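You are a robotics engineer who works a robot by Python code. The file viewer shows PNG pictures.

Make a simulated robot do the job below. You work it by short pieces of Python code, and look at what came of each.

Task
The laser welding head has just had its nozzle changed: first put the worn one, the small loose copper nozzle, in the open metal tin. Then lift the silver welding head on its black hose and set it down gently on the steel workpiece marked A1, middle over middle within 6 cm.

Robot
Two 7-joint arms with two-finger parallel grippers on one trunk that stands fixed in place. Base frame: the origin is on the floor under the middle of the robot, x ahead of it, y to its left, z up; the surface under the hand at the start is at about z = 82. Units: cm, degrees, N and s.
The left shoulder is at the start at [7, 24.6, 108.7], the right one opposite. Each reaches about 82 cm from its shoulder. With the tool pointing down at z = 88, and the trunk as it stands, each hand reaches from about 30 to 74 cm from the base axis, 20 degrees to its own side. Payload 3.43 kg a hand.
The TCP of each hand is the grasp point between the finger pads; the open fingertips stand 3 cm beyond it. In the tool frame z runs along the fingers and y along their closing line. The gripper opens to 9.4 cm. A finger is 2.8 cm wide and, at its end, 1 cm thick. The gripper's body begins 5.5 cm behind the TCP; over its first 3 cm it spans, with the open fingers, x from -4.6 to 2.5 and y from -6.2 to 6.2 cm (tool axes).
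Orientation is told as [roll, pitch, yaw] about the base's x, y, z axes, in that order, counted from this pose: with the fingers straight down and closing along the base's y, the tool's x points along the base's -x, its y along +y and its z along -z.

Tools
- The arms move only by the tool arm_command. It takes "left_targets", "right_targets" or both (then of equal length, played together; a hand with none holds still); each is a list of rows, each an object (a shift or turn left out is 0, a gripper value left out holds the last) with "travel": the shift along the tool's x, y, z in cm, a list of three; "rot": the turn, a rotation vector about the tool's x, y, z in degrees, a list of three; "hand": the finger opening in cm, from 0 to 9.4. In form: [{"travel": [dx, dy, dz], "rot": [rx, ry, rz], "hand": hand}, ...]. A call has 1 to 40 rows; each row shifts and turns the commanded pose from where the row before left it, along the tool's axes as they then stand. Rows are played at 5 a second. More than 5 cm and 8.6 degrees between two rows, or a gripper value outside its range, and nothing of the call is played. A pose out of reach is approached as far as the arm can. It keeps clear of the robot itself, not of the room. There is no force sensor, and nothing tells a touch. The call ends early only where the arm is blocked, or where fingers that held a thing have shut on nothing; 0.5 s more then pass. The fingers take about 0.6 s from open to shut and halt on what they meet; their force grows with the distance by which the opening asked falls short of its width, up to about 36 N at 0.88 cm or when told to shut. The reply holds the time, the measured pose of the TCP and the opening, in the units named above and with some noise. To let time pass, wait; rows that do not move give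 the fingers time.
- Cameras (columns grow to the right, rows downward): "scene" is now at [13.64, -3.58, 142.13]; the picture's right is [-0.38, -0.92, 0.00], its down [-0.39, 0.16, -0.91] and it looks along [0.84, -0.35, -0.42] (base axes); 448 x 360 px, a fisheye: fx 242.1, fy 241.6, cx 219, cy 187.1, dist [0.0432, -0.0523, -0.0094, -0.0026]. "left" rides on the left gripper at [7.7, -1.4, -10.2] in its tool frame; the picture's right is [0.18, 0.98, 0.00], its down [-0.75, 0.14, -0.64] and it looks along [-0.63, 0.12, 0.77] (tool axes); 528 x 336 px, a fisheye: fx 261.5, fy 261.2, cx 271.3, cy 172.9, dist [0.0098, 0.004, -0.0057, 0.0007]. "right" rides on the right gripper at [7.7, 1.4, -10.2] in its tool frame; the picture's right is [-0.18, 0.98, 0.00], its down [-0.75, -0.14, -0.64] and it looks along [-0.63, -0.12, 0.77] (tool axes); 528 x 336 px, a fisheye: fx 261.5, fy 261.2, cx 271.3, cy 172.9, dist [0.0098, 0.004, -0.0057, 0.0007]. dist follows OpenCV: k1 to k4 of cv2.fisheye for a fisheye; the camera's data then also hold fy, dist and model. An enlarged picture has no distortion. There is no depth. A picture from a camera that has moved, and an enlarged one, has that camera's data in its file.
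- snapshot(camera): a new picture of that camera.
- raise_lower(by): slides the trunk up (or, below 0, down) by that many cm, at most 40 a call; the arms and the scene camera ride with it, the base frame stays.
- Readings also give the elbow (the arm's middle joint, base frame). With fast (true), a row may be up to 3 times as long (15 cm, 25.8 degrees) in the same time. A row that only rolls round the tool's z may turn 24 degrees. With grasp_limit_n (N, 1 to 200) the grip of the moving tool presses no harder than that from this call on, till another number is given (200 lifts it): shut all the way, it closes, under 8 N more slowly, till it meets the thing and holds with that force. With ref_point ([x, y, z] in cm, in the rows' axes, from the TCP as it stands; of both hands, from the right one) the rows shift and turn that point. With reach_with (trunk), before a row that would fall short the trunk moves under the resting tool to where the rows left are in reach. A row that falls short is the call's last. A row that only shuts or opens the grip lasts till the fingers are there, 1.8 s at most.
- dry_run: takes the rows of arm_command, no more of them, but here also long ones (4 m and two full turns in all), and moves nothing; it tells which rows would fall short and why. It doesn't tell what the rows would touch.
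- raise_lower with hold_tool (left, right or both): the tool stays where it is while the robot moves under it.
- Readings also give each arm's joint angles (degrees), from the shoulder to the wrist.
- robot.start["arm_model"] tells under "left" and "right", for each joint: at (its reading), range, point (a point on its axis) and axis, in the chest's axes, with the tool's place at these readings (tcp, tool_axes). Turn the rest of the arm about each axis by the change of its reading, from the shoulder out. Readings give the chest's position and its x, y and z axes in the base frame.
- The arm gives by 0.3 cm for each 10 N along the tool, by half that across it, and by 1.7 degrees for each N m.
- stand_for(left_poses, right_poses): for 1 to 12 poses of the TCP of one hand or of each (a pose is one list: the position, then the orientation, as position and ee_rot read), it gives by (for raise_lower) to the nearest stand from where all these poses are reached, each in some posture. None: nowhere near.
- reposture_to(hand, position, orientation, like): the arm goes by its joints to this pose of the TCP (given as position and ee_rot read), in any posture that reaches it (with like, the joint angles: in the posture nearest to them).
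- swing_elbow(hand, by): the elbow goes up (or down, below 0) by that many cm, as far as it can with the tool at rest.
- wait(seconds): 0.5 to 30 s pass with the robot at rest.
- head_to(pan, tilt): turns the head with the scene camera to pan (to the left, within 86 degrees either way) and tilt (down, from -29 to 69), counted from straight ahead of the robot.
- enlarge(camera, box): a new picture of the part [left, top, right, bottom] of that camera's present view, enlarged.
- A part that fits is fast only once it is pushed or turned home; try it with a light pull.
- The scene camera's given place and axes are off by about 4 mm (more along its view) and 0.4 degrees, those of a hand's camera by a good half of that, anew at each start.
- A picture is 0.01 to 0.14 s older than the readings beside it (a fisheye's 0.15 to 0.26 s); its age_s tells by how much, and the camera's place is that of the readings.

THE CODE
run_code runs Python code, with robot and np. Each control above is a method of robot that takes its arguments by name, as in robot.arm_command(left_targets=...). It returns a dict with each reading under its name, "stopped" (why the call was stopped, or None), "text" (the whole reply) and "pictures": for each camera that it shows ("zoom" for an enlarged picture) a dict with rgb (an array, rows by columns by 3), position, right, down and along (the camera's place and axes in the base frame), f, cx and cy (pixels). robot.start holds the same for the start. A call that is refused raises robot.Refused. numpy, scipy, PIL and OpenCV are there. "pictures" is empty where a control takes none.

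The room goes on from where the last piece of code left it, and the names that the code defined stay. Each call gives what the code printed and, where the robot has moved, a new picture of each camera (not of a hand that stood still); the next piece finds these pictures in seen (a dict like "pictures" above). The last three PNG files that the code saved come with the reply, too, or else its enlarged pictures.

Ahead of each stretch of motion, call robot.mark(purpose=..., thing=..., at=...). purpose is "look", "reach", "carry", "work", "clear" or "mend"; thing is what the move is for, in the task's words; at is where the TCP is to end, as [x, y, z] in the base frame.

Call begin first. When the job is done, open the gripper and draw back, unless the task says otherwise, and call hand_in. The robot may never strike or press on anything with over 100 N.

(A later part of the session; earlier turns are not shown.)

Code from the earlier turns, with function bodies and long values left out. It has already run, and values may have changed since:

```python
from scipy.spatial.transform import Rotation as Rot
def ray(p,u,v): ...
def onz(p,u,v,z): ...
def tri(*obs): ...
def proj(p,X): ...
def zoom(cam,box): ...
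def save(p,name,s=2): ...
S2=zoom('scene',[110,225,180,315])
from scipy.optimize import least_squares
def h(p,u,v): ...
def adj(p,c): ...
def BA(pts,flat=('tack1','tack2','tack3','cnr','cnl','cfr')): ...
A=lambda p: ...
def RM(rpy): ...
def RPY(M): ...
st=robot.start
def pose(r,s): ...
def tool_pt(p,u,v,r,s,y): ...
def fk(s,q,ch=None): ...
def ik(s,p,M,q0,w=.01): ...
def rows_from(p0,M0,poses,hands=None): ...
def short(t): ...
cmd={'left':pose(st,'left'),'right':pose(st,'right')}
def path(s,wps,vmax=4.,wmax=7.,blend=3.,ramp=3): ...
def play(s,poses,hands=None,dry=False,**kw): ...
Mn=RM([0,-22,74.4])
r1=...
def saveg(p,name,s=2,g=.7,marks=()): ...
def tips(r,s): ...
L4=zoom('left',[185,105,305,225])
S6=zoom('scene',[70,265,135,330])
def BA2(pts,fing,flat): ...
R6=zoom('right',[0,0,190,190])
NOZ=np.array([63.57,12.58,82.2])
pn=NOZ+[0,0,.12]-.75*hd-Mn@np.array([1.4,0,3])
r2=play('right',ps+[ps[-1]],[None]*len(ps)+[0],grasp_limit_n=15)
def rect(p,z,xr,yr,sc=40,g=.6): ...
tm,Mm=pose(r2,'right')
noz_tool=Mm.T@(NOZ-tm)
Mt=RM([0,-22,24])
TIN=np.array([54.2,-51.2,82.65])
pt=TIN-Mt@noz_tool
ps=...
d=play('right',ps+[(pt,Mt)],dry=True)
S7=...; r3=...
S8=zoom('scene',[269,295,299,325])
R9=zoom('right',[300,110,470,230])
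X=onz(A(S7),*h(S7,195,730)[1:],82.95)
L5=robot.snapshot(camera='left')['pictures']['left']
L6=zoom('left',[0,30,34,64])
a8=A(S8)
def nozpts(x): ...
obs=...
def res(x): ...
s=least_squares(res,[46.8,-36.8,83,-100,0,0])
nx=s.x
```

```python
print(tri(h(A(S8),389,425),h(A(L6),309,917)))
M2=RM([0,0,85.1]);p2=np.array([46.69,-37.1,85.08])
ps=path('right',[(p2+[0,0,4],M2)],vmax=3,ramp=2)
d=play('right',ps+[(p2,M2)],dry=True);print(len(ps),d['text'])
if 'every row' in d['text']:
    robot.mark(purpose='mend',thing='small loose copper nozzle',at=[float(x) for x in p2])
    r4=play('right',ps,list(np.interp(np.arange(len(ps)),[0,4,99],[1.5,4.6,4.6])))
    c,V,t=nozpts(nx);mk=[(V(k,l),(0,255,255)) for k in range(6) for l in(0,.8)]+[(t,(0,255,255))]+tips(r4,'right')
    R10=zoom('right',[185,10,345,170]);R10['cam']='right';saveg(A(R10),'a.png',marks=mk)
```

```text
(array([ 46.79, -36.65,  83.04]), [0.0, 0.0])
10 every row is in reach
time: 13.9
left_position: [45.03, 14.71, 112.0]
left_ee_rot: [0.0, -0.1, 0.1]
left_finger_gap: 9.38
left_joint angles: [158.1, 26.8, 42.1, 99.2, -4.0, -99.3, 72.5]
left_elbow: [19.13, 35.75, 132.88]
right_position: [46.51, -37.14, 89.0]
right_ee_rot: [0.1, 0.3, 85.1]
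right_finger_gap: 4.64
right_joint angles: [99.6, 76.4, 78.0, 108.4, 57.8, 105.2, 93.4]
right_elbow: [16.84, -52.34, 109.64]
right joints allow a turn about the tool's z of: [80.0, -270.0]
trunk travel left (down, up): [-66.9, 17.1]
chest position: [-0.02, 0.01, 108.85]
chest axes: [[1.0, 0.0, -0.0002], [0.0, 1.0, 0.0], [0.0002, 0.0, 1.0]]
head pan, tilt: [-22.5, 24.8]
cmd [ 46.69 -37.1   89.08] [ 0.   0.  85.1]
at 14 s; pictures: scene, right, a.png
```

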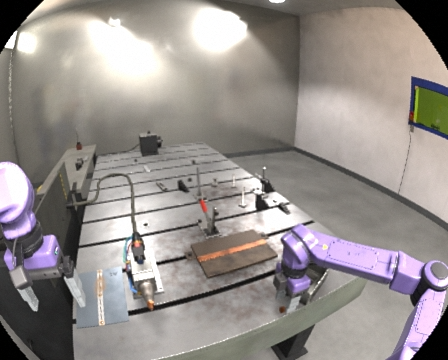

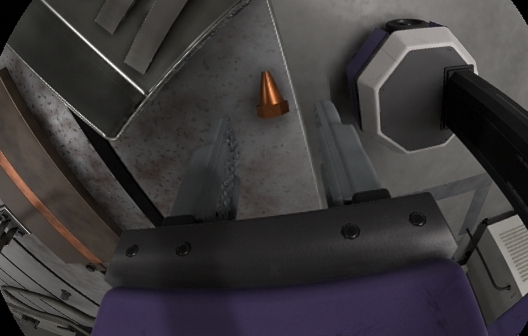

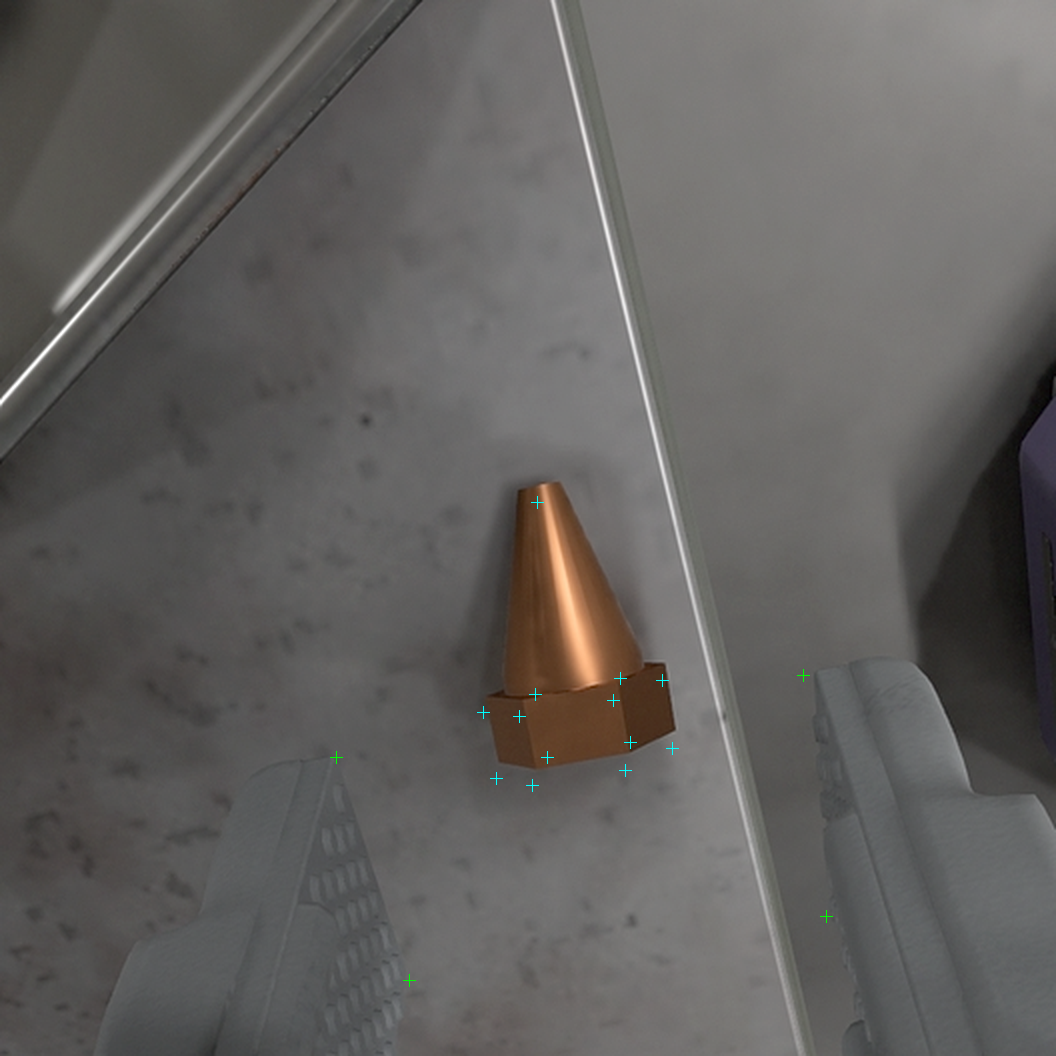

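```python
a10=A(R10)
for a,b in [((357,376),(500,761)),((393,364),(536,768)),((424,413),(630,751)),((423,477),(676,730)),((426,362),(523,698)),((456,410),(618,683)),((455,474),(666,664)),((502,329),(365,420))]:
    print(tri(h(a8,*a),h(a10,*b)))
```

```text
(array([ 47.8 , -36.76,  82.98]), [0.08, 0.08])
(array([ 47.23, -37.02,  83.91]), [0.07, 0.07])
(array([ 46.15, -36.93,  83.93]), [0.09, 0.09])
(array([ 45.61, -36.61,  83.04]), [0.07, 0.07])
(array([ 47.17, -37.78,  83.65]), [0.07, 0.07])
(array([ 46.1 , -37.66,  83.69]), [0.1, 0.1])
(array([ 45.56, -37.34,  82.79]), [0.08, 0.08])
(array([ 48.2 , -40.67,  81.86]), [0.07, 0.07])
at 14 s; pictures: none, as the robot has not moved
```

```python
p2=np.array([46.78,-37.1,84.97])
robot.mark(purpose='mend',thing='small loose copper nozzle',at=[float(x) for x in p2])
ps=path('right',[(p2,M2)],vmax=1.4,ramp=2)
r5=play('right',ps+[ps[-1]],[None]*len(ps)+[0],grasp_limit_n=15)
R11=zoom('right',[215,55,335,175]);R11['cam']='right';saveg(R11,'a.png')
```

```text
time: 16.9
left_position: [45.02, 14.71, 112.0]
left_ee_rot: [0.0, -0.1, 0.1]
left_finger_gap: 9.38
left_joint angles: [158.1, 26.8, 42.1, 99.2, -4.0, -99.3, 72.5]
left_elbow: [19.13, 35.75, 132.88]
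right_position: [46.65, -37.11, 84.97]
right_ee_rot: [0.0, 0.1, 85.1]
right_finger_gap: 2.1
right_joint angles: [95.5, 75.7, 76.1, 107.5, 58.8, 97.8, 96.9]
right_elbow: [16.98, -51.96, 109.1]
right joints allow a turn about the tool's z of: [70.0, -270.0]
trunk travel left (down, up): [-66.9, 17.1]
chest position: [-0.03, 0.01, 108.85]
chest axes: [[1.0, 0.0, -0.0001], [0.0, 1.0, 0.0], [0.0001, 0.0, 1.0]]
head pan, tilt: [-22.5, 24.8]
cmd [ 46.78 -37.1   84.97] [ 0.   0.  85.1]
at 17 s; pictures: scene, right, a.png
```

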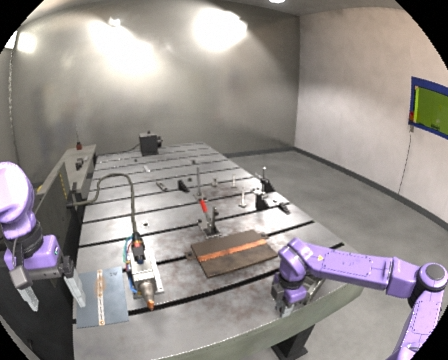

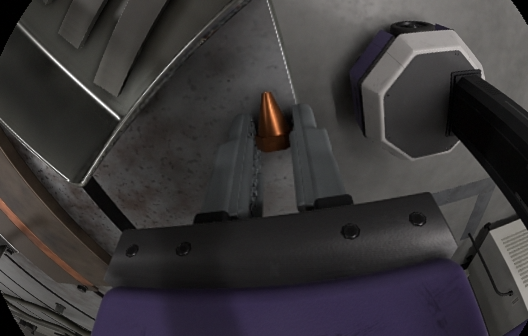

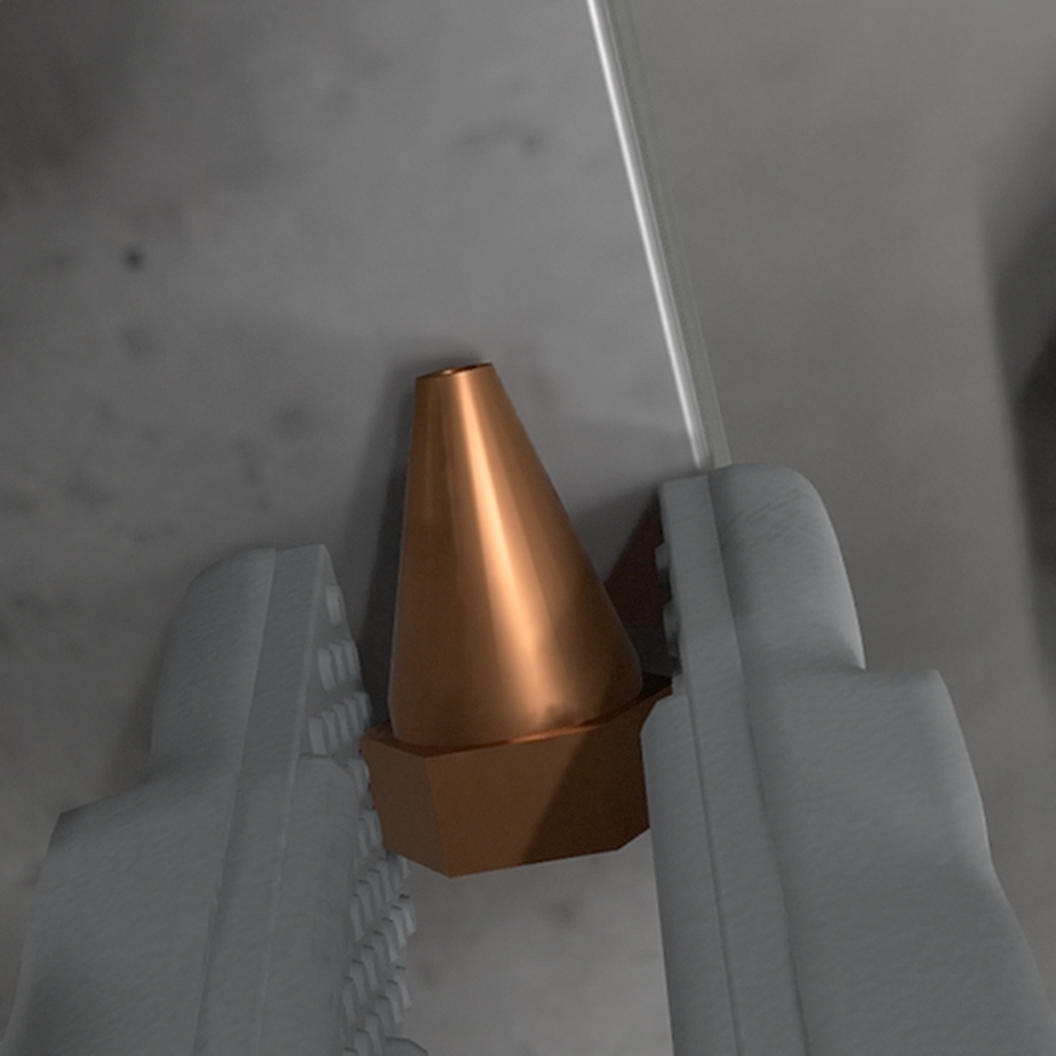

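```python
Mt=RM([0,0,28]);pt=np.array([54.3,-51.2,85.75])
ps=path('right',[(p2+[1.5,0,8.5],RM([0,0,72])),(pt+[0,0,7.8],Mt),(pt,Mt)],blend=2.5,vmax=2.8,wmax=7.5)
d=play('right',ps,dry=True);print(len(ps),d['text'])
print(np.array([p for p,_ in ps]))
if 'every row' in d['text']:
    robot.mark(purpose='carry',thing='small loose copper nozzle',at=[float(x) for x in pt])
    r6=play('right',ps)
    R12=zoom('right',[195,35,355,195]);R12['cam']='right';saveg(R12,'a.png')
    S9=zoom('scene',[265,235,345,315]);S9['cam']='scene';saveg(S9,'b.png',g=1)
```

```text
15 every row is in reach
[[ 46.9  -37.1   85.64]
 [ 47.14 -37.1   86.99]
 [ 47.49 -37.1   89.01]
 [ 47.98 -37.14  91.67]
 [ 48.66 -38.06  93.32]
 [ 49.63 -40.27  93.49]
 [ 50.64 -42.62  93.5 ]
 [ 51.64 -44.97  93.51]
 [ 52.64 -47.32  93.53]
 [ 53.63 -49.63  93.5 ]
 [ 54.24 -51.06  92.43]
 [ 54.3  -51.2   89.86]
 [ 54.3  -51.2   87.8 ]
 [ 54.3  -51.2   86.43]
 [ 54.3  -51.2   85.75]]
time: 20.5
left_position: [44.99, 14.72, 112.01]
left_ee_rot: [0.0, -0.1, 0.1]
left_finger_gap: 9.38
left_joint angles: [158.1, 26.8, 42.2, 99.1, -3.9, -99.3, 72.5]
left_elbow: [18.99, 36.06, 132.52]
right_position: [54.23, -51.36, 85.91]
right_ee_rot: [-0.2, 0.1, 28.2]
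right_finger_gap: 2.1
right_joint angles: [91.4, 67.4, 81.2, 71.2, 62.0, 100.0, 124.5]
right_elbow: [20.82, -50.09, 108.85]
right joints allow a turn about the tool's z of: [50.0, -300.0]
trunk travel left (down, up): [-66.9, 17.1]
chest position: [-0.06, 0.02, 108.82]
chest axes: [[1.0, 0.0, 0.0002], [0.0, 1.0, -0.0002], [-0.0002, 0.0002, 1.0]]
head pan, tilt: [-22.5, 24.8]
cmd [ 54.3  -51.2   85.75] [ 0.  0. 28.]
at 20 s; pictures: scene, right, a.png, b.png
```

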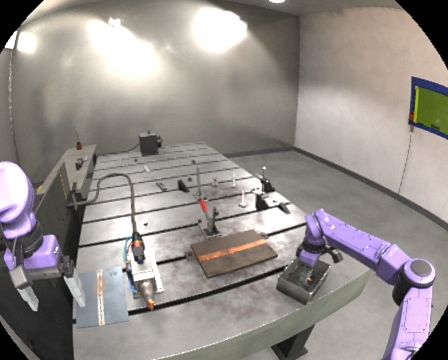

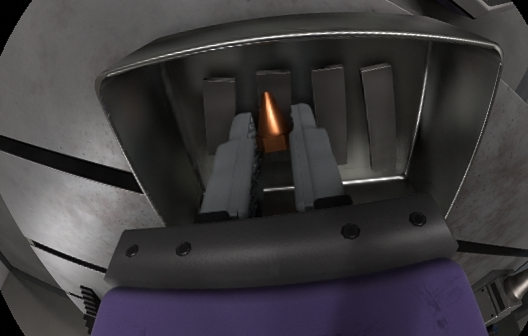

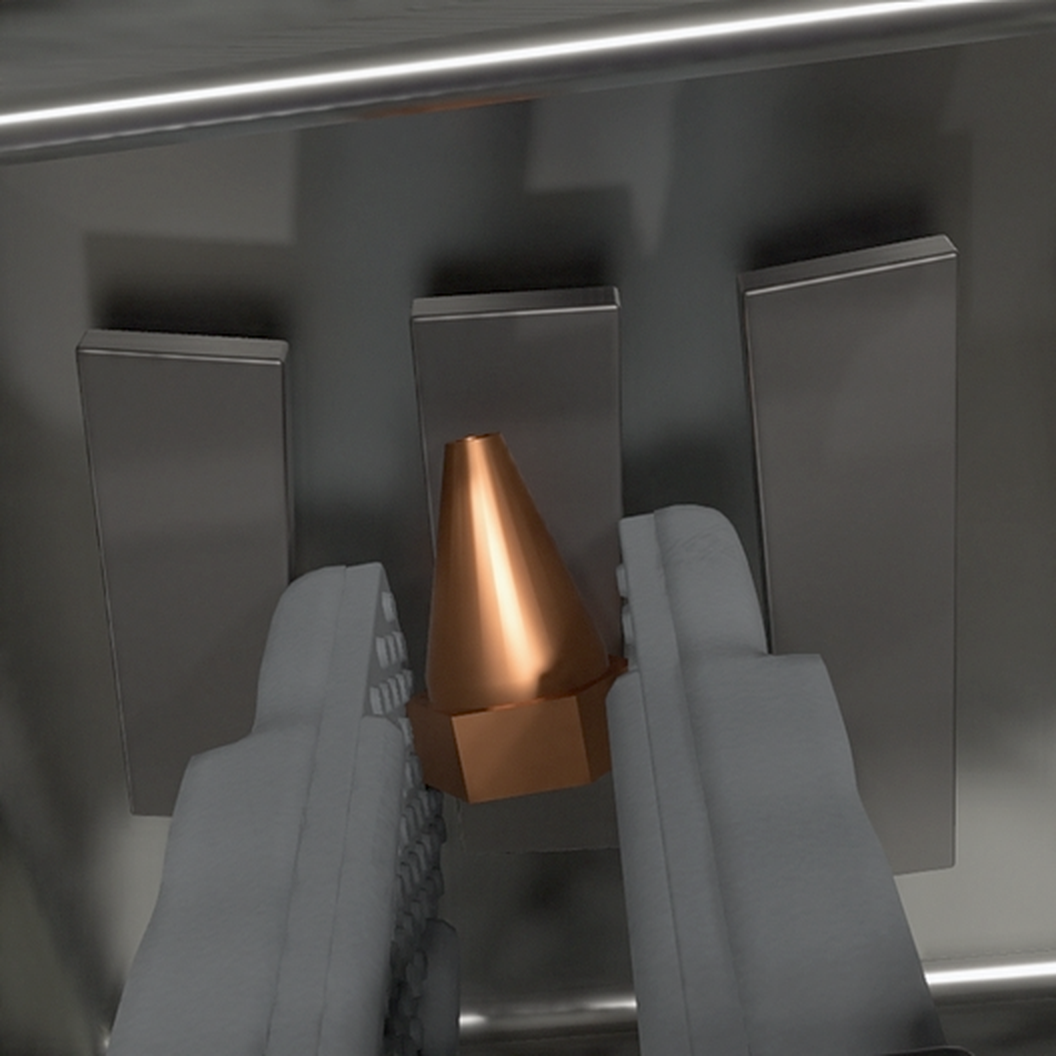

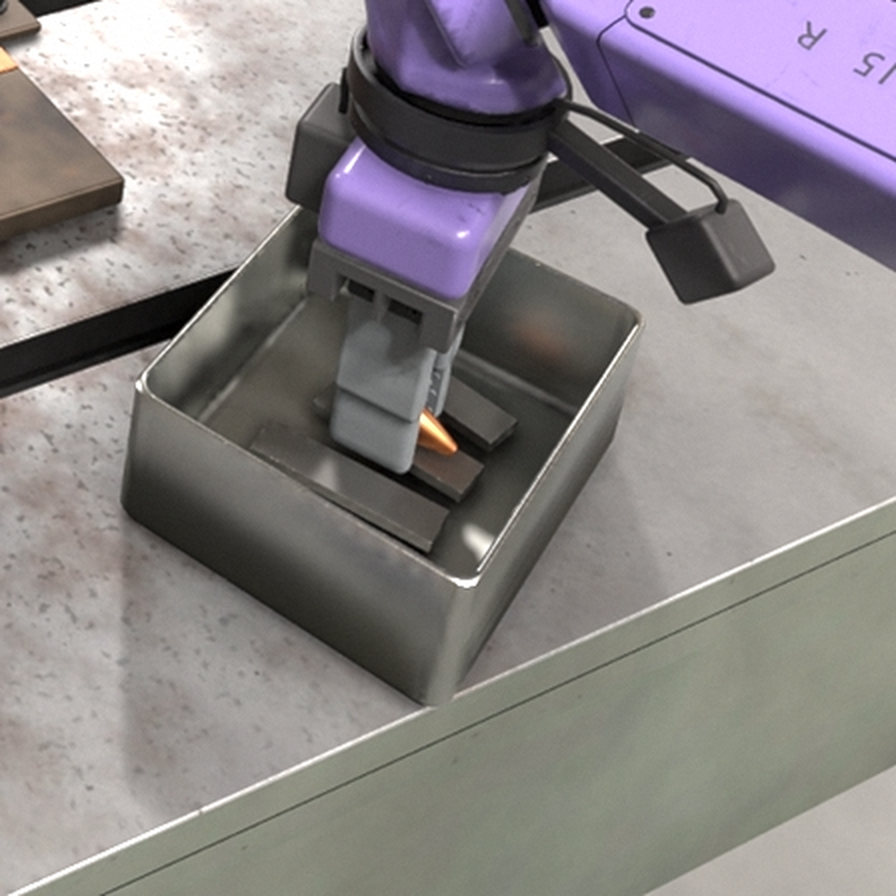

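```python
pt2=pt+[0,.1,-.3]
robot.mark(purpose='carry',thing='small loose copper nozzle',at=[float(x) for x in pt2])
_=play('right',[(pt2,Mt)])
pup=pt2+[-3,1,17]
robot.mark(purpose='clear',thing='small loose copper nozzle',at=[float(x) for x in pup])
ps=path('right',[(pt2+[0,0,8],Mt),(pup,Mt)],vmax=3.5,ramp=2)
hands=[4.2]+[None if p[2]<93 else 9.4 for p,_ in ps]
r7=play('right',[(pt2,Mt)]+ps,hands)
S10=zoom('scene',[265,235,345,315]);S10['cam']='scene';saveg(S10,'a.png',g=1)
S11=zoom('scene',[120,228,165,283]);S11['cam']='scene';saveg(S11,'b.png',g=1)
a2,a6,a9=A(S2),A(R6),A(R9)
print('front fl',tri(h(a2,385,501),h(a6,272,660),h(a9,620,637)))
print('front fr',tri(h(a2,570,448),h(a9,493,614)))
print('main fl',tri(h(a2,375,440),h(a6,218,775)))
print('main fr',tri(h(a2,564,387),h(a9,415,654)))
print('main bl',tri(h(a2,357,256),h(a6,85,980)))
print('black top outer',tri(h(a2,316,418),h(a6,362,892)))
print('black top inner',tri(h(a2,362,408),h(a6,222,836)))
print('brass outer',tri(h(a2,326,340),h(a6,272,925)))
print('brass inner',tri(h(a2,358,333),h(a6,180,900)))
print('base fr top',tri(h(a2,648,582),h(a9,410,417)),'bottom',tri(h(a2,646,599),h(a9,401,391)))
print('holes',tri(h(a2,619,555),h(a9,388,442)),tri(h(a2,567,311),h(a9,137,611)),tri(h(a2,557,267),h(a9,96,638)))
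```

```text
time: 20.9
left_position: [44.94, 14.69, 112.05]
left_ee_rot: [0.0, -0.1, 0.1]
left_finger_gap: 9.38
left_joint angles: [158.1, 26.8, 42.2, 99.1, -3.9, -99.3, 72.5]
left_elbow: [18.99, 36.06, 132.52]
right_position: [54.23, -51.34, 85.9]
right_ee_rot: [-0.3, 0.1, 28.1]
right_finger_gap: 2.1
right_joint angles: [91.4, 67.3, 81.2, 71.0, 61.9, 99.9, 124.7]
right_elbow: [20.88, -50.13, 108.59]
right joints allow a turn about the tool's z of: [50.0, -300.0]
trunk travel left (down, up): [-66.9, 17.1]
chest position: [-0.08, -0.02, 108.76]
chest axes: [[1.0, -0.0002, 0.0009], [0.0002, 1.0, -0.0004], [-0.0009, 0.0004, 1.0]]
head pan, tilt: [-22.5, 24.8]
cmd [ 54.3  -51.1   85.45] [ 0.  0. 28.]
time: 23.5
left_position: [45.12, 14.73, 112.01]
left_ee_rot: [0.0, -0.1, 0.1]
left_finger_gap: 9.38
left_joint angles: [158.1, 26.8, 42.1, 99.1, -3.9, -99.4, 72.5]
left_elbow: [18.99, 36.06, 132.52]
right_position: [51.33, -50.09, 102.26]
right_ee_rot: [0.2, 0.0, 28.1]
right_finger_gap: 9.38
right_joint angles: [115.6, 70.1, 77.0, 77.0, 49.7, 129.0, 112.1]
right_elbow: [18.68, -51.01, 113.73]
right joints allow a turn about the tool's z of: [60.0, -290.0]
trunk travel left (down, up): [-66.9, 17.1]
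chest position: [-0.02, -0.02, 108.86]
chest axes: [[1.0, 0.0, -0.0001], [0.0, 1.0, 0.0002], [0.0001, -0.0002, 1.0]]
head pan, tilt: [-22.5, 24.8]
cmd [ 51.3  -50.1  102.45] [ 0.  0. 28.]
front fl (array([68.46,  1.06, 89.4 ]), [0.04, 0.02, 0.03])
front fr (array([68.47, -5.19, 89.4 ]), [0.06, 0.06])
main fl (array([71.39,  1.21, 89.47]), [0.02, 0.02])
main fr (array([71.44, -5.4 , 89.53]), [0.09, 0.09])
main bl (array([81.7 ,  1.32, 89.57]), [0.02, 0.02])
black top outer (array([73.4 ,  3.13, 89.36]), [0.01, 0.01])
black top inner (array([73.18,  1.56, 89.44]), [0.01, 0.01])
brass outer (array([78.77,  2.76, 88.26]), [0.02, 0.02])
brass inner (array([78.38,  1.58, 88.52]), [0.01, 0.01])
base fr top (array([67.69, -7.1 , 82.79]), [0.1, 0.1]) bottom (array([67.86, -6.95, 81.68]), [0.02, 0.02])
holes (array([69.36, -6.31, 82.65]), [0.02, 0.02]) (array([83.43, -6.35, 82.64]), [0.05, 0.05]) (array([86.49, -6.33, 82.61]), [0.03, 0.03])
at 24 s; pictures: scene, right, a.png, b.png
```

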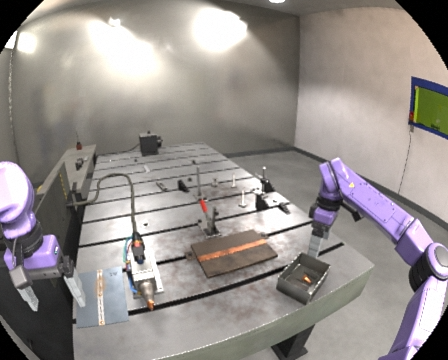

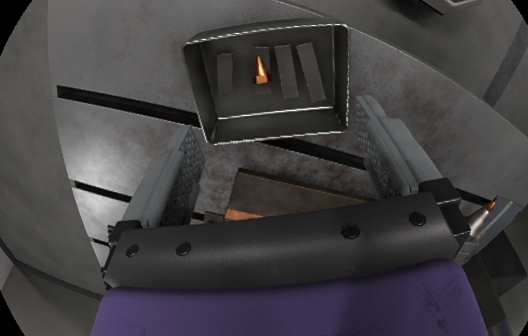

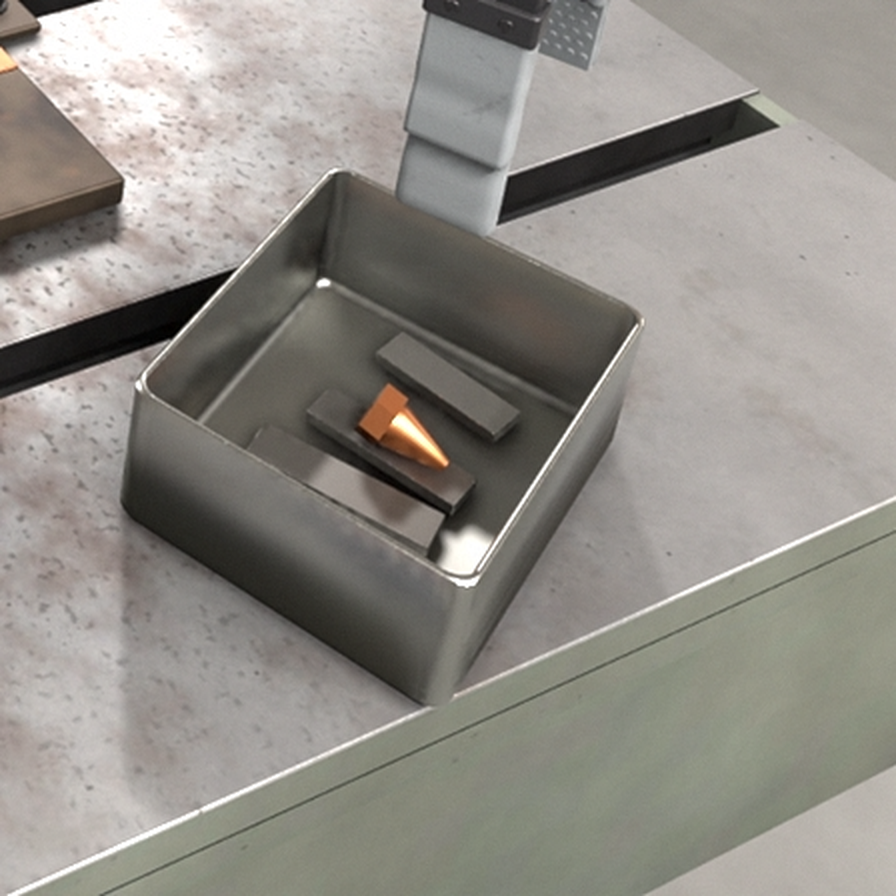

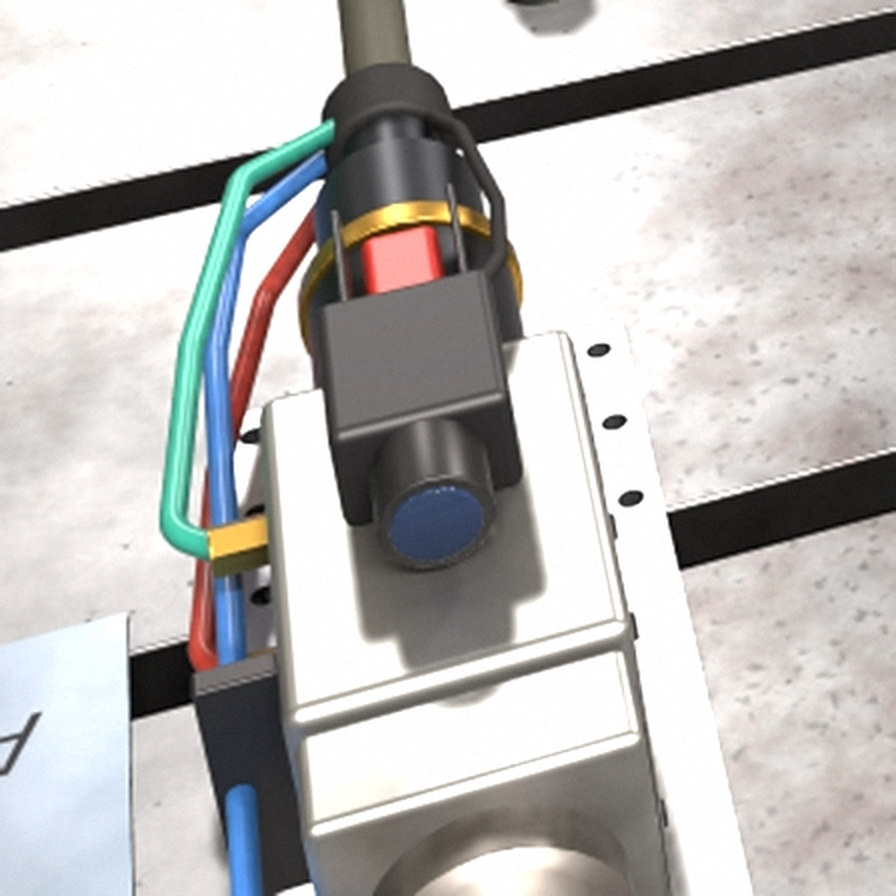

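```python
a11=A(S11)
def onx(p,u,v,x):
    o,d=ray(p,u,v); return o+d*(x-o[0])/d[0]
bl=onz(*h(a11,348,524),89.7);br=onz(*h(a11,521,485),89.7);print(bl,br)
tl=onx(*h(a11,337,437),bl[0]);print(tl,onz(*h(a11,322,305),tl[2]),onz(*h(a11,485,270),tl[2]))
print('lens',onz(*h(a11,435,524),(tl[2]+89.7)/2))
t,M=pose(r1,'right')
for a,b in [((535,822),(316,247)),((440,750),(365,255))]:
    X,e=tri(h(A(L4),*a),h(A(S6),*b));print('motor',M.T@(X-t),e)
cmd['left']=pose(r7,'left');pL,ML=cmd['left']
def ML_(lean,roll=180): return RM([0,-lean,0])@Rot.from_euler('z',roll,degrees=True).as_matrix()
pre=np.array([69,-2.05,99.])
for lean,p in ((40,[75,-2.05,90.3]),(42,[75.5,-2.05,90]),(45,[76,-2.05,89.3]),(48,[77,-2.05,89.5]),(50,[77.2,-2.05,93.1]),(53,[77.5,-2.05,93.1]),(55,[78,-2.05,93.1])):
    r=robot.dry_run(left_targets=rows_from(pL,ML,[((pL+pre)/2,ML_(22.5,90)),(pre,ML_(45)),(np.array(p),ML_(lean)),(np.array(p)+[-1,1,4],ML_(lean)),(np.array(p)+[-7,16,0],ML_(lean))]))
    print(lean,p,r['text'][:200])
```

```text
[76.74 -0.19 89.7 ] [76.54 -3.82 89.7 ]
[76.74 -0.32 92.08] [81.46 -0.3  92.08] [81.31 -3.86 92.08]
lens [74.6  -1.99 90.89]
motor [-4.46  1.15 -6.09] [0.03, 0.03]
motor [-2.84  2.69 -7.79] [0.12, 0.12]
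40 [75, -2.05, 90.3] every row is in reach
42 [75.5, -2.05, 90] every row is in reach
45 [76, -2.05, 89.3] every row is in reach
48 [77, -2.05, 89.5] every row is in reach
50 [77.2, -2.05, 93.1] every row is in reach
53 [77.5, -2.05, 93.1] every row is in reach
55 [78, -2.05, 93.1] every row is in reach
at 24 s; pictures: scene
```

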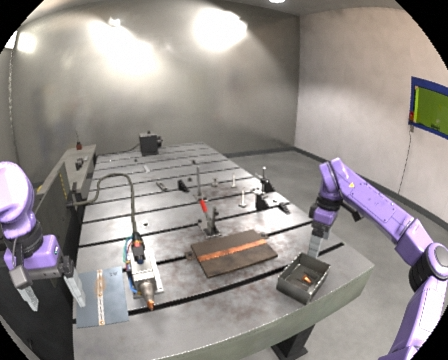

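```python
n=25
v=np.minimum(1,np.minimum(np.arange(1,n+1),np.arange(n,0,-1))/3);u=np.cumsum(v)/v.sum()
pre=np.array([69,-2.0,98.])
ctrl=pre+np.array([-8,2,9])
ps=[((1-a)**2*pL+2*a*(1-a)*ctrl+a*a*pre,ML_(43*a,180*a)) for a in u]
d=play('left',ps,dry=True);print(d['text'])
if 'every row' in d['text']:
    robot.mark(purpose='reach',thing='silver welding head',at=[75.5,-2.0,90.0])
    r8=play('left',ps)
    L7=zoom('left',[160,0,400,240]);L7['cam']='left';saveg(L7,'a.png',g=.6)
```

```text
every row is in reach
time: 29.1
left_position: [68.92, -2.0, 97.99]
left_ee_rot: [-0.1, 43.0, 179.7]
left_finger_gap: 9.38
left_joint angles: [108.5, 3.7, 67.0, 65.4, -85.8, -68.9, -90.5]
left_elbow: [34.84, 23.61, 116.91]
right_position: [51.33, -50.07, 102.25]
right_ee_rot: [0.2, 0.1, 28.1]
right_finger_gap: 9.38
right_joint angles: [112.9, 70.3, 80.6, 76.9, 47.6, 130.5, 111.2]
right_elbow: [18.75, -50.88, 113.34]
left joints allow a turn about the tool's z of: [80.0, -260.0]
trunk travel left (down, up): [-66.9, 17.1]
chest position: [-0.01, -0.03, 108.83]
chest axes: [[1.0, 0.0, -0.0002], [0.0, 1.0, 0.0002], [0.0002, -0.0002, 1.0]]
head pan, tilt: [-22.5, 24.8]
cmd [69. -2. 98.] [ -0.  43. 180.]
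at 29 s; pictures: scene, left, a.png
```

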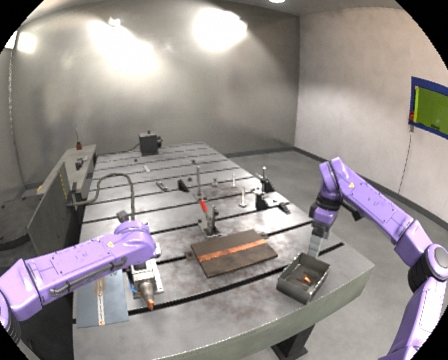

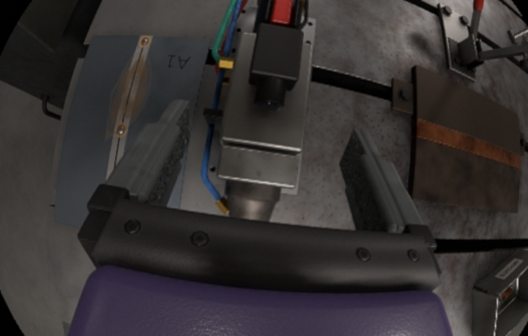

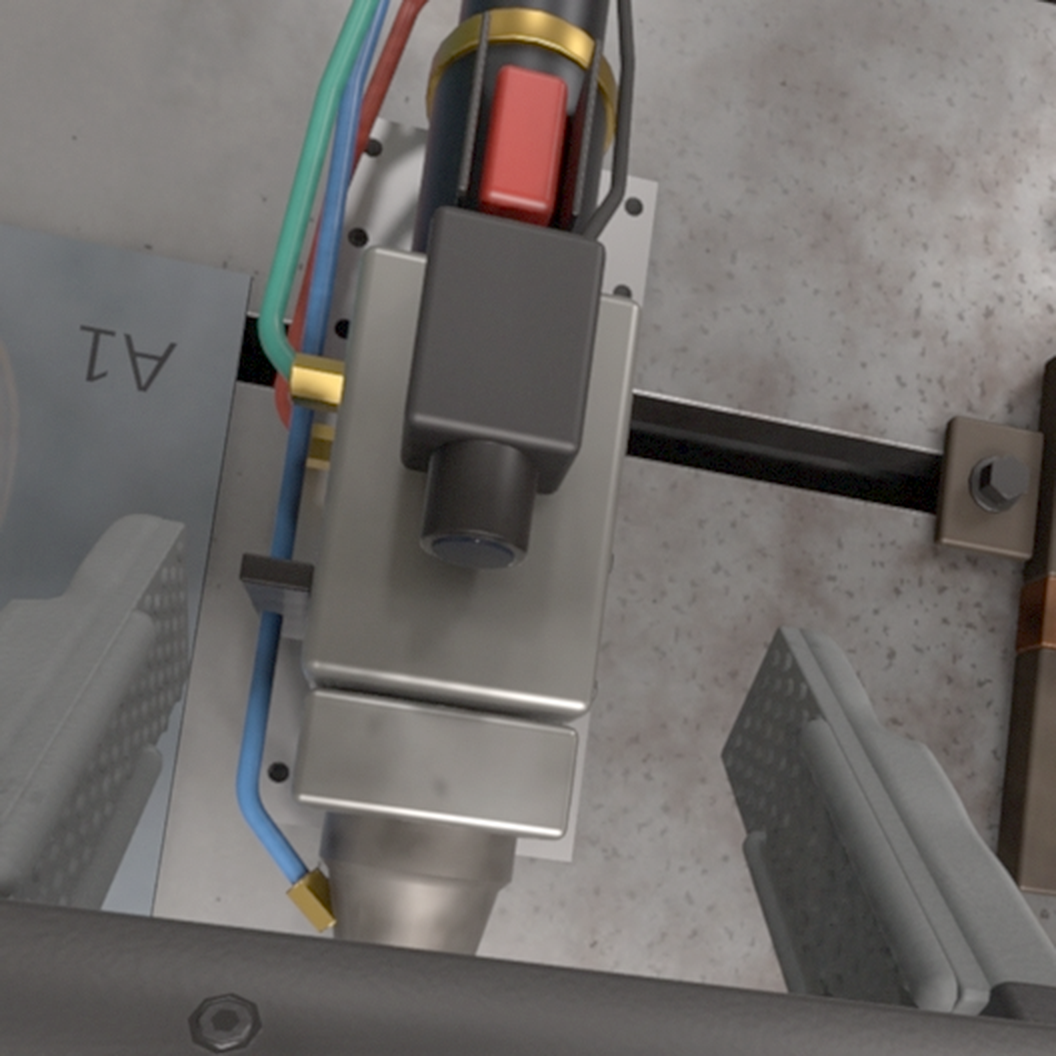

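```python
a7=A(L7)
for n,a,b in [('front fl',(312,832),(300,798)),('front fr',(637,738),(562,833)),('main fl',(297,717),(313,669)),('main fr',(623,624),(583,709)),('main bl',(266,402),(368,249)),('main br',(567,333),(638,304)),
 ('blk top fl',(337,437),(412,419)),('blk top fr',(503,398),(581,446)),('blk top bl',(322,305),(440,209)),('blk top br',(485,270),(603,241)),('blk bot fl',(348,524),(404,466)),('blk bot fr',(521,485),(555,491)),
 ('lens',(435,524),(473,551)),('bracket outer front',(194,690),(240,578)),('bracket outer back',(192,672),(243,554)),('bracket inner front',(277,672),(309,589)),('brass',(238,538),(317,378)),('trigger back',(400,230),(534,72)),('ring',(412,212),(528,25)),('hole r1',(631,498),(622,291)),('hole r2',(614,422),(622,291)),('hole r3',(598,350),(633,206)),('plate corner',(127,613),(252,275)),('blue in bracket',(241,795),(271,612))]:
    print(n,tri(h(a11,*a),h(a7,*b)))
print('base',onz(*h(a7,657,183),82.8),onz(*h(a7,571,860),82.8),onz(*h(a7,380,119),82.8))
print('brass',onz(*h(a7,292,402),88.2),onz(*h(a7,340,408),88.2),onz(*h(a7,296,353),88.2),'green',onz(*h(a7,259,325),88.2))
```

```text
front fl (array([68.41,  1.09, 89.44]), [0.01, 0.01])
front fr (array([68.4 , -5.18, 89.43]), [0.0, 0.0])
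main fl (array([71.42,  1.18, 89.64]), [0.02, 0.02])
main fr (array([71.43, -5.3 , 89.66]), [0.04, 0.04])
main bl (array([81.65,  1.3 , 89.66]), [0.02, 0.02])
main br (array([81.83, -5.44, 89.37]), [0.03, 0.03])
blk top fl (array([76.53, -0.32, 92.25]), [0.01, 0.01])
blk top fr (array([76.63, -3.87, 92.14]), [0.11, 0.11])
blk top bl (array([81.07, -0.31, 92.37]), [0.01, 0.01])
blk top br (array([81.32, -3.87, 92.09]), [0.02, 0.02])
blk bot fl (array([76.44, -0.22, 89.95]), [0.02, 0.02])
blk bot fr (array([76.58, -3.87, 89.68]), [0.05, 0.05])
lens (array([74.33, -2.01, 91.12]), [0.01, 0.01])
bracket outer front (array([73.34,  3.16, 89.35]), [0.04, 0.04])
bracket outer back (array([73.93,  3.18, 89.31]), [0.04, 0.04])
bracket inner front (array([73.38,  1.56, 89.18]), [0.04, 0.04])
brass (array([78.98,  2.23, 88.24]), [0.02, 0.02])
trigger back (array([86.98, -2.08, 89.65]), [0.0, 0.0])
ring (array([89.88, -2.12, 87.94]), [0.26, 0.26])
hole r1 (array([89.55, -6.95, 77.7 ]), [0.48, 0.48])
hole r2 (array([86.55, -6.36, 82.58]), [0.06, 0.06])
hole r3 (array([89.4 , -6.34, 82.73]), [0.06, 0.06])
plate corner (array([85.11,  5.56, 81.79]), [0.01, 0.01])
blue in bracket (array([73.34,  2.76, 86.24]), [0.06, 0.06])
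base [90.33 -7.09 82.8 ] [67.72 -7.   82.8 ] [90.42  2.15 82.8 ]
brass [78.27  2.78 88.2 ] [78.35  1.58 88.2 ] [79.54  2.85 88.2 ] green [80.08  3.85 88.2 ]
at 29 s; pictures: none, as the robot has not moved
```

```python
Mh=ML_(48);ph=np.array([75.6,-2.03,90.15])
ps=path('left',[(ph-3*Mh[:,2]+[.3,0,.4],Mh),(ph,Mh)],vmax=2,ramp=2,blend=2)
d=play('left',ps,dry=True);print(len(ps),d['text'])
if 'every row' in d['text']:
    robot.mark(purpose='reach',thing='silver welding head',at=[float(x) for x in ph])
    r9=play('left',ps)
    L8=zoom('left',[120,0,410,260]);L8['cam']='left';saveg(L8,'a.png',g=.6)
    L9=zoom('left',[130,60,250,200]);L9['cam']='left';saveg(L9,'b.png',g=.6)
```

```text
8 every row is in reach
time: 31.3
left_position: [75.4, -2.11, 90.23]
left_ee_rot: [-0.3, 48.0, 179.7]
left_finger_gap: 9.38
left_joint angles: [94.8, -7.9, 61.5, 38.8, -93.5, -53.8, -100.7]
left_elbow: [35.32, 18.03, 109.74]
right_position: [51.21, -50.09, 102.19]
right_ee_rot: [0.2, 0.0, 28.1]
right_finger_gap: 9.38
right_joint angles: [112.9, 70.3, 80.6, 76.9, 47.6, 130.5, 111.2]
right_elbow: [18.75, -50.88, 113.34]
left joints allow a turn about the tool's z of: [70.0, -270.0]
trunk travel left (down, up): [-66.9, 17.1]
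chest position: [0.0, -0.07, 108.75]
chest axes: [[1.0, 0.0001, 0.0009], [-0.0001, 1.0, 0.0003], [-0.0009, -0.0003, 1.0]]
head pan, tilt: [-22.5, 24.8]
cmd [75.6  -2.03 90.15] [  0.  48. 180.]
at 31 s; pictures: scene, left, a.png, b.png
```

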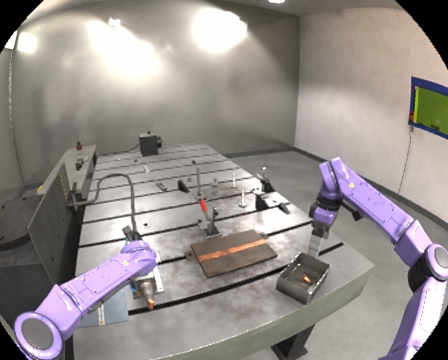

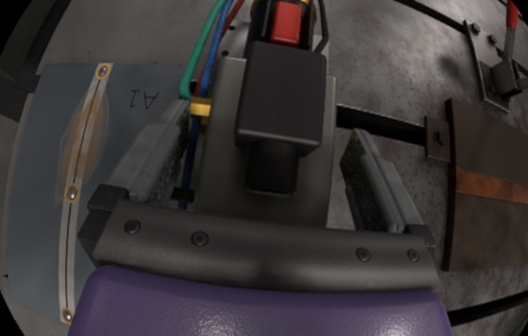

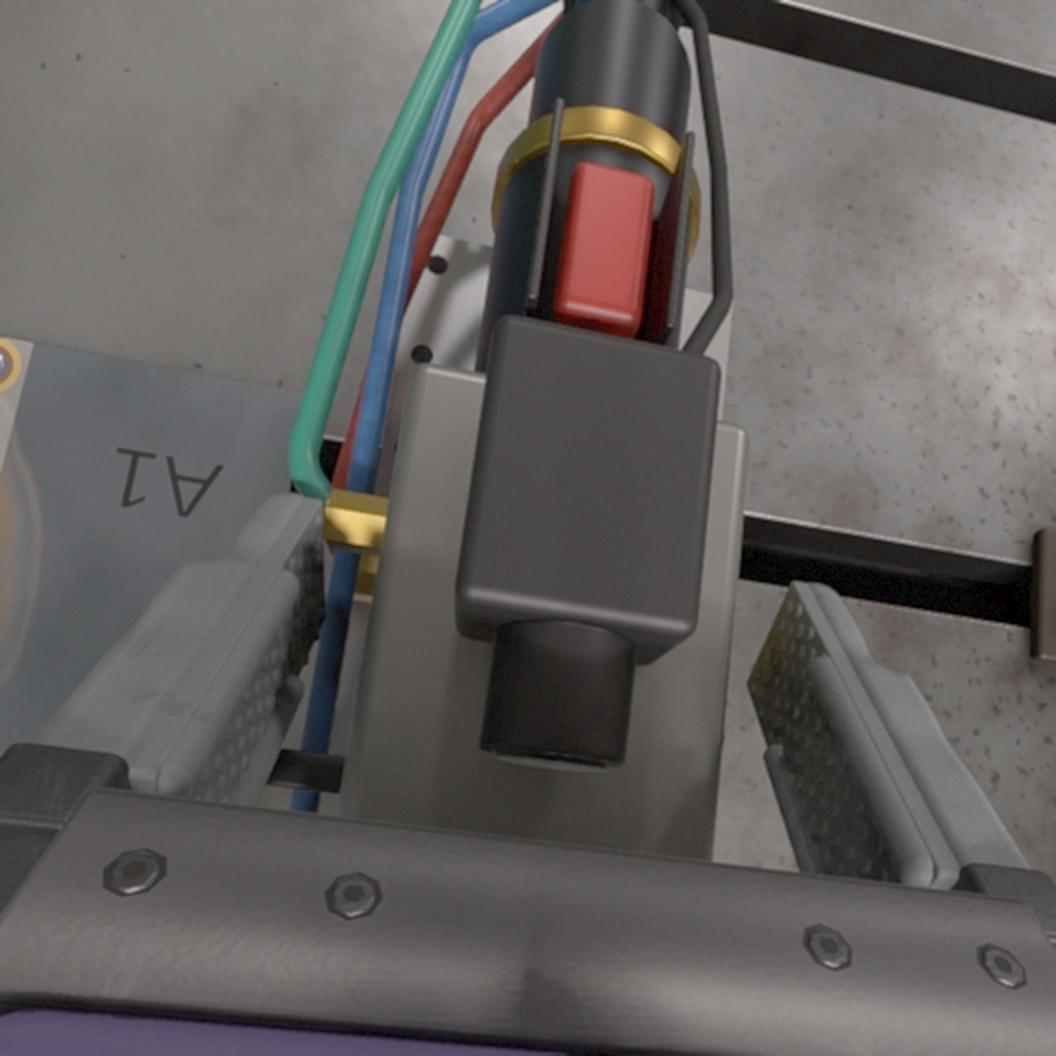

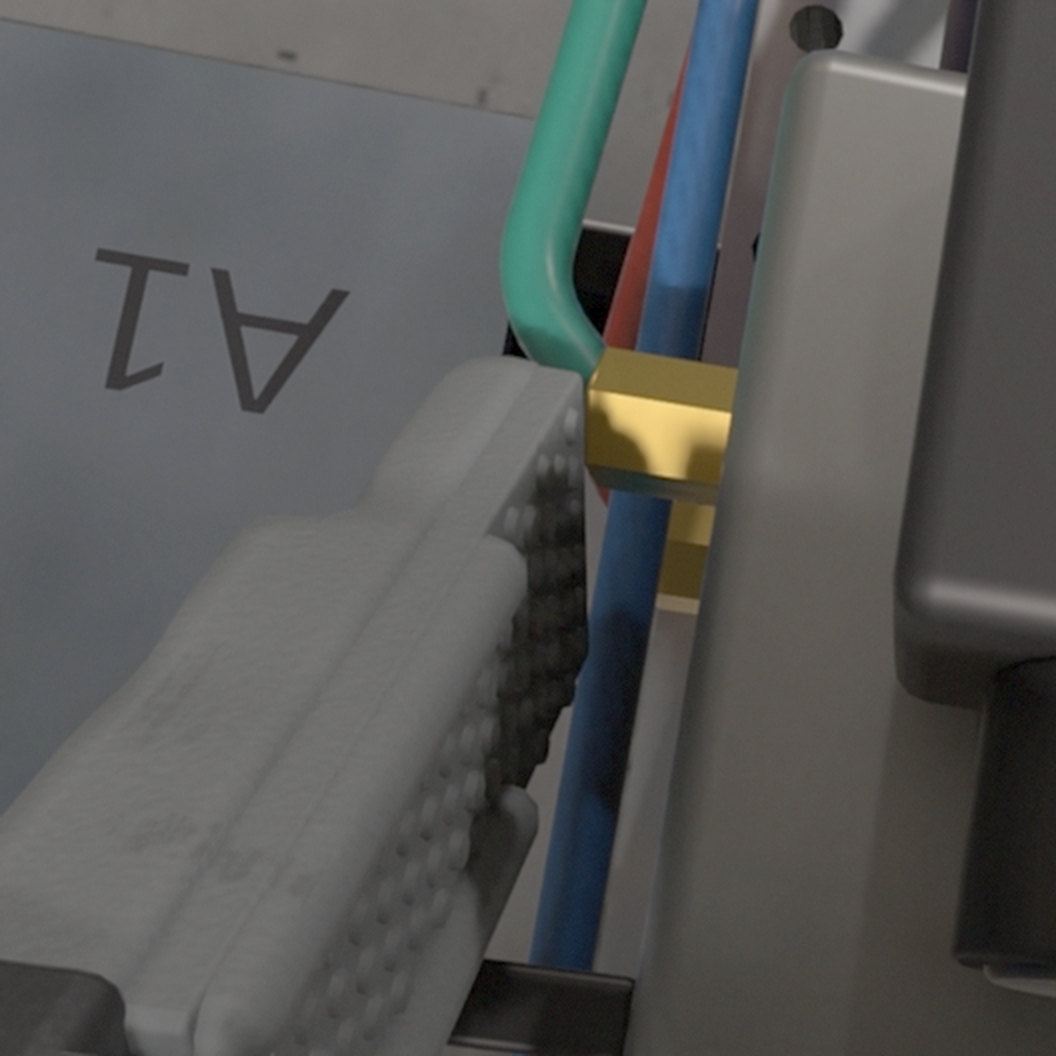

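```python
robot.mark(purpose='reach',thing='silver welding head',at=[float(x) for x in ph])
r10=play('left',[(ph,Mh)],[0],grasp_limit_n=200)
L10=zoom('left',[120,0,410,260]);L10['cam']='left';saveg(L10,'a.png',g=.6)
S12=zoom('scene',[65,220,185,330]);S12['cam']='scene';saveg(S12,'b.png',g=1)
```

```text
time: 32.2
left_position: [75.3, -1.87, 90.22]
left_ee_rot: [-0.6, 48.0, 179.8]
left_finger_gap: 7.43
left_joint angles: [94.8, -8.0, 61.2, 38.8, -93.5, -53.9, -100.4]
left_elbow: [35.32, 18.03, 109.74]
right_position: [51.21, -50.08, 102.21]
right_ee_rot: [0.2, 0.0, 28.1]
right_finger_gap: 9.38
right_joint angles: [112.9, 70.3, 80.5, 76.9, 47.5, 130.5, 111.2]
right_elbow: [18.75, -50.88, 113.34]
left joints allow a turn about the tool's z of: [70.0, -270.0]
trunk travel left (down, up): [-66.9, 17.1]
chest position: [0.01, -0.05, 108.75]
chest axes: [[1.0, 0.0001, 0.0009], [-0.0001, 1.0, 0.0], [-0.0009, 0.0, 1.0]]
head pan, tilt: [-22.5, 24.8]
cmd [75.6  -2.03 90.15] [  0.  48. 180.]
at 32 s; pictures: scene, left, a.png, b.png
```

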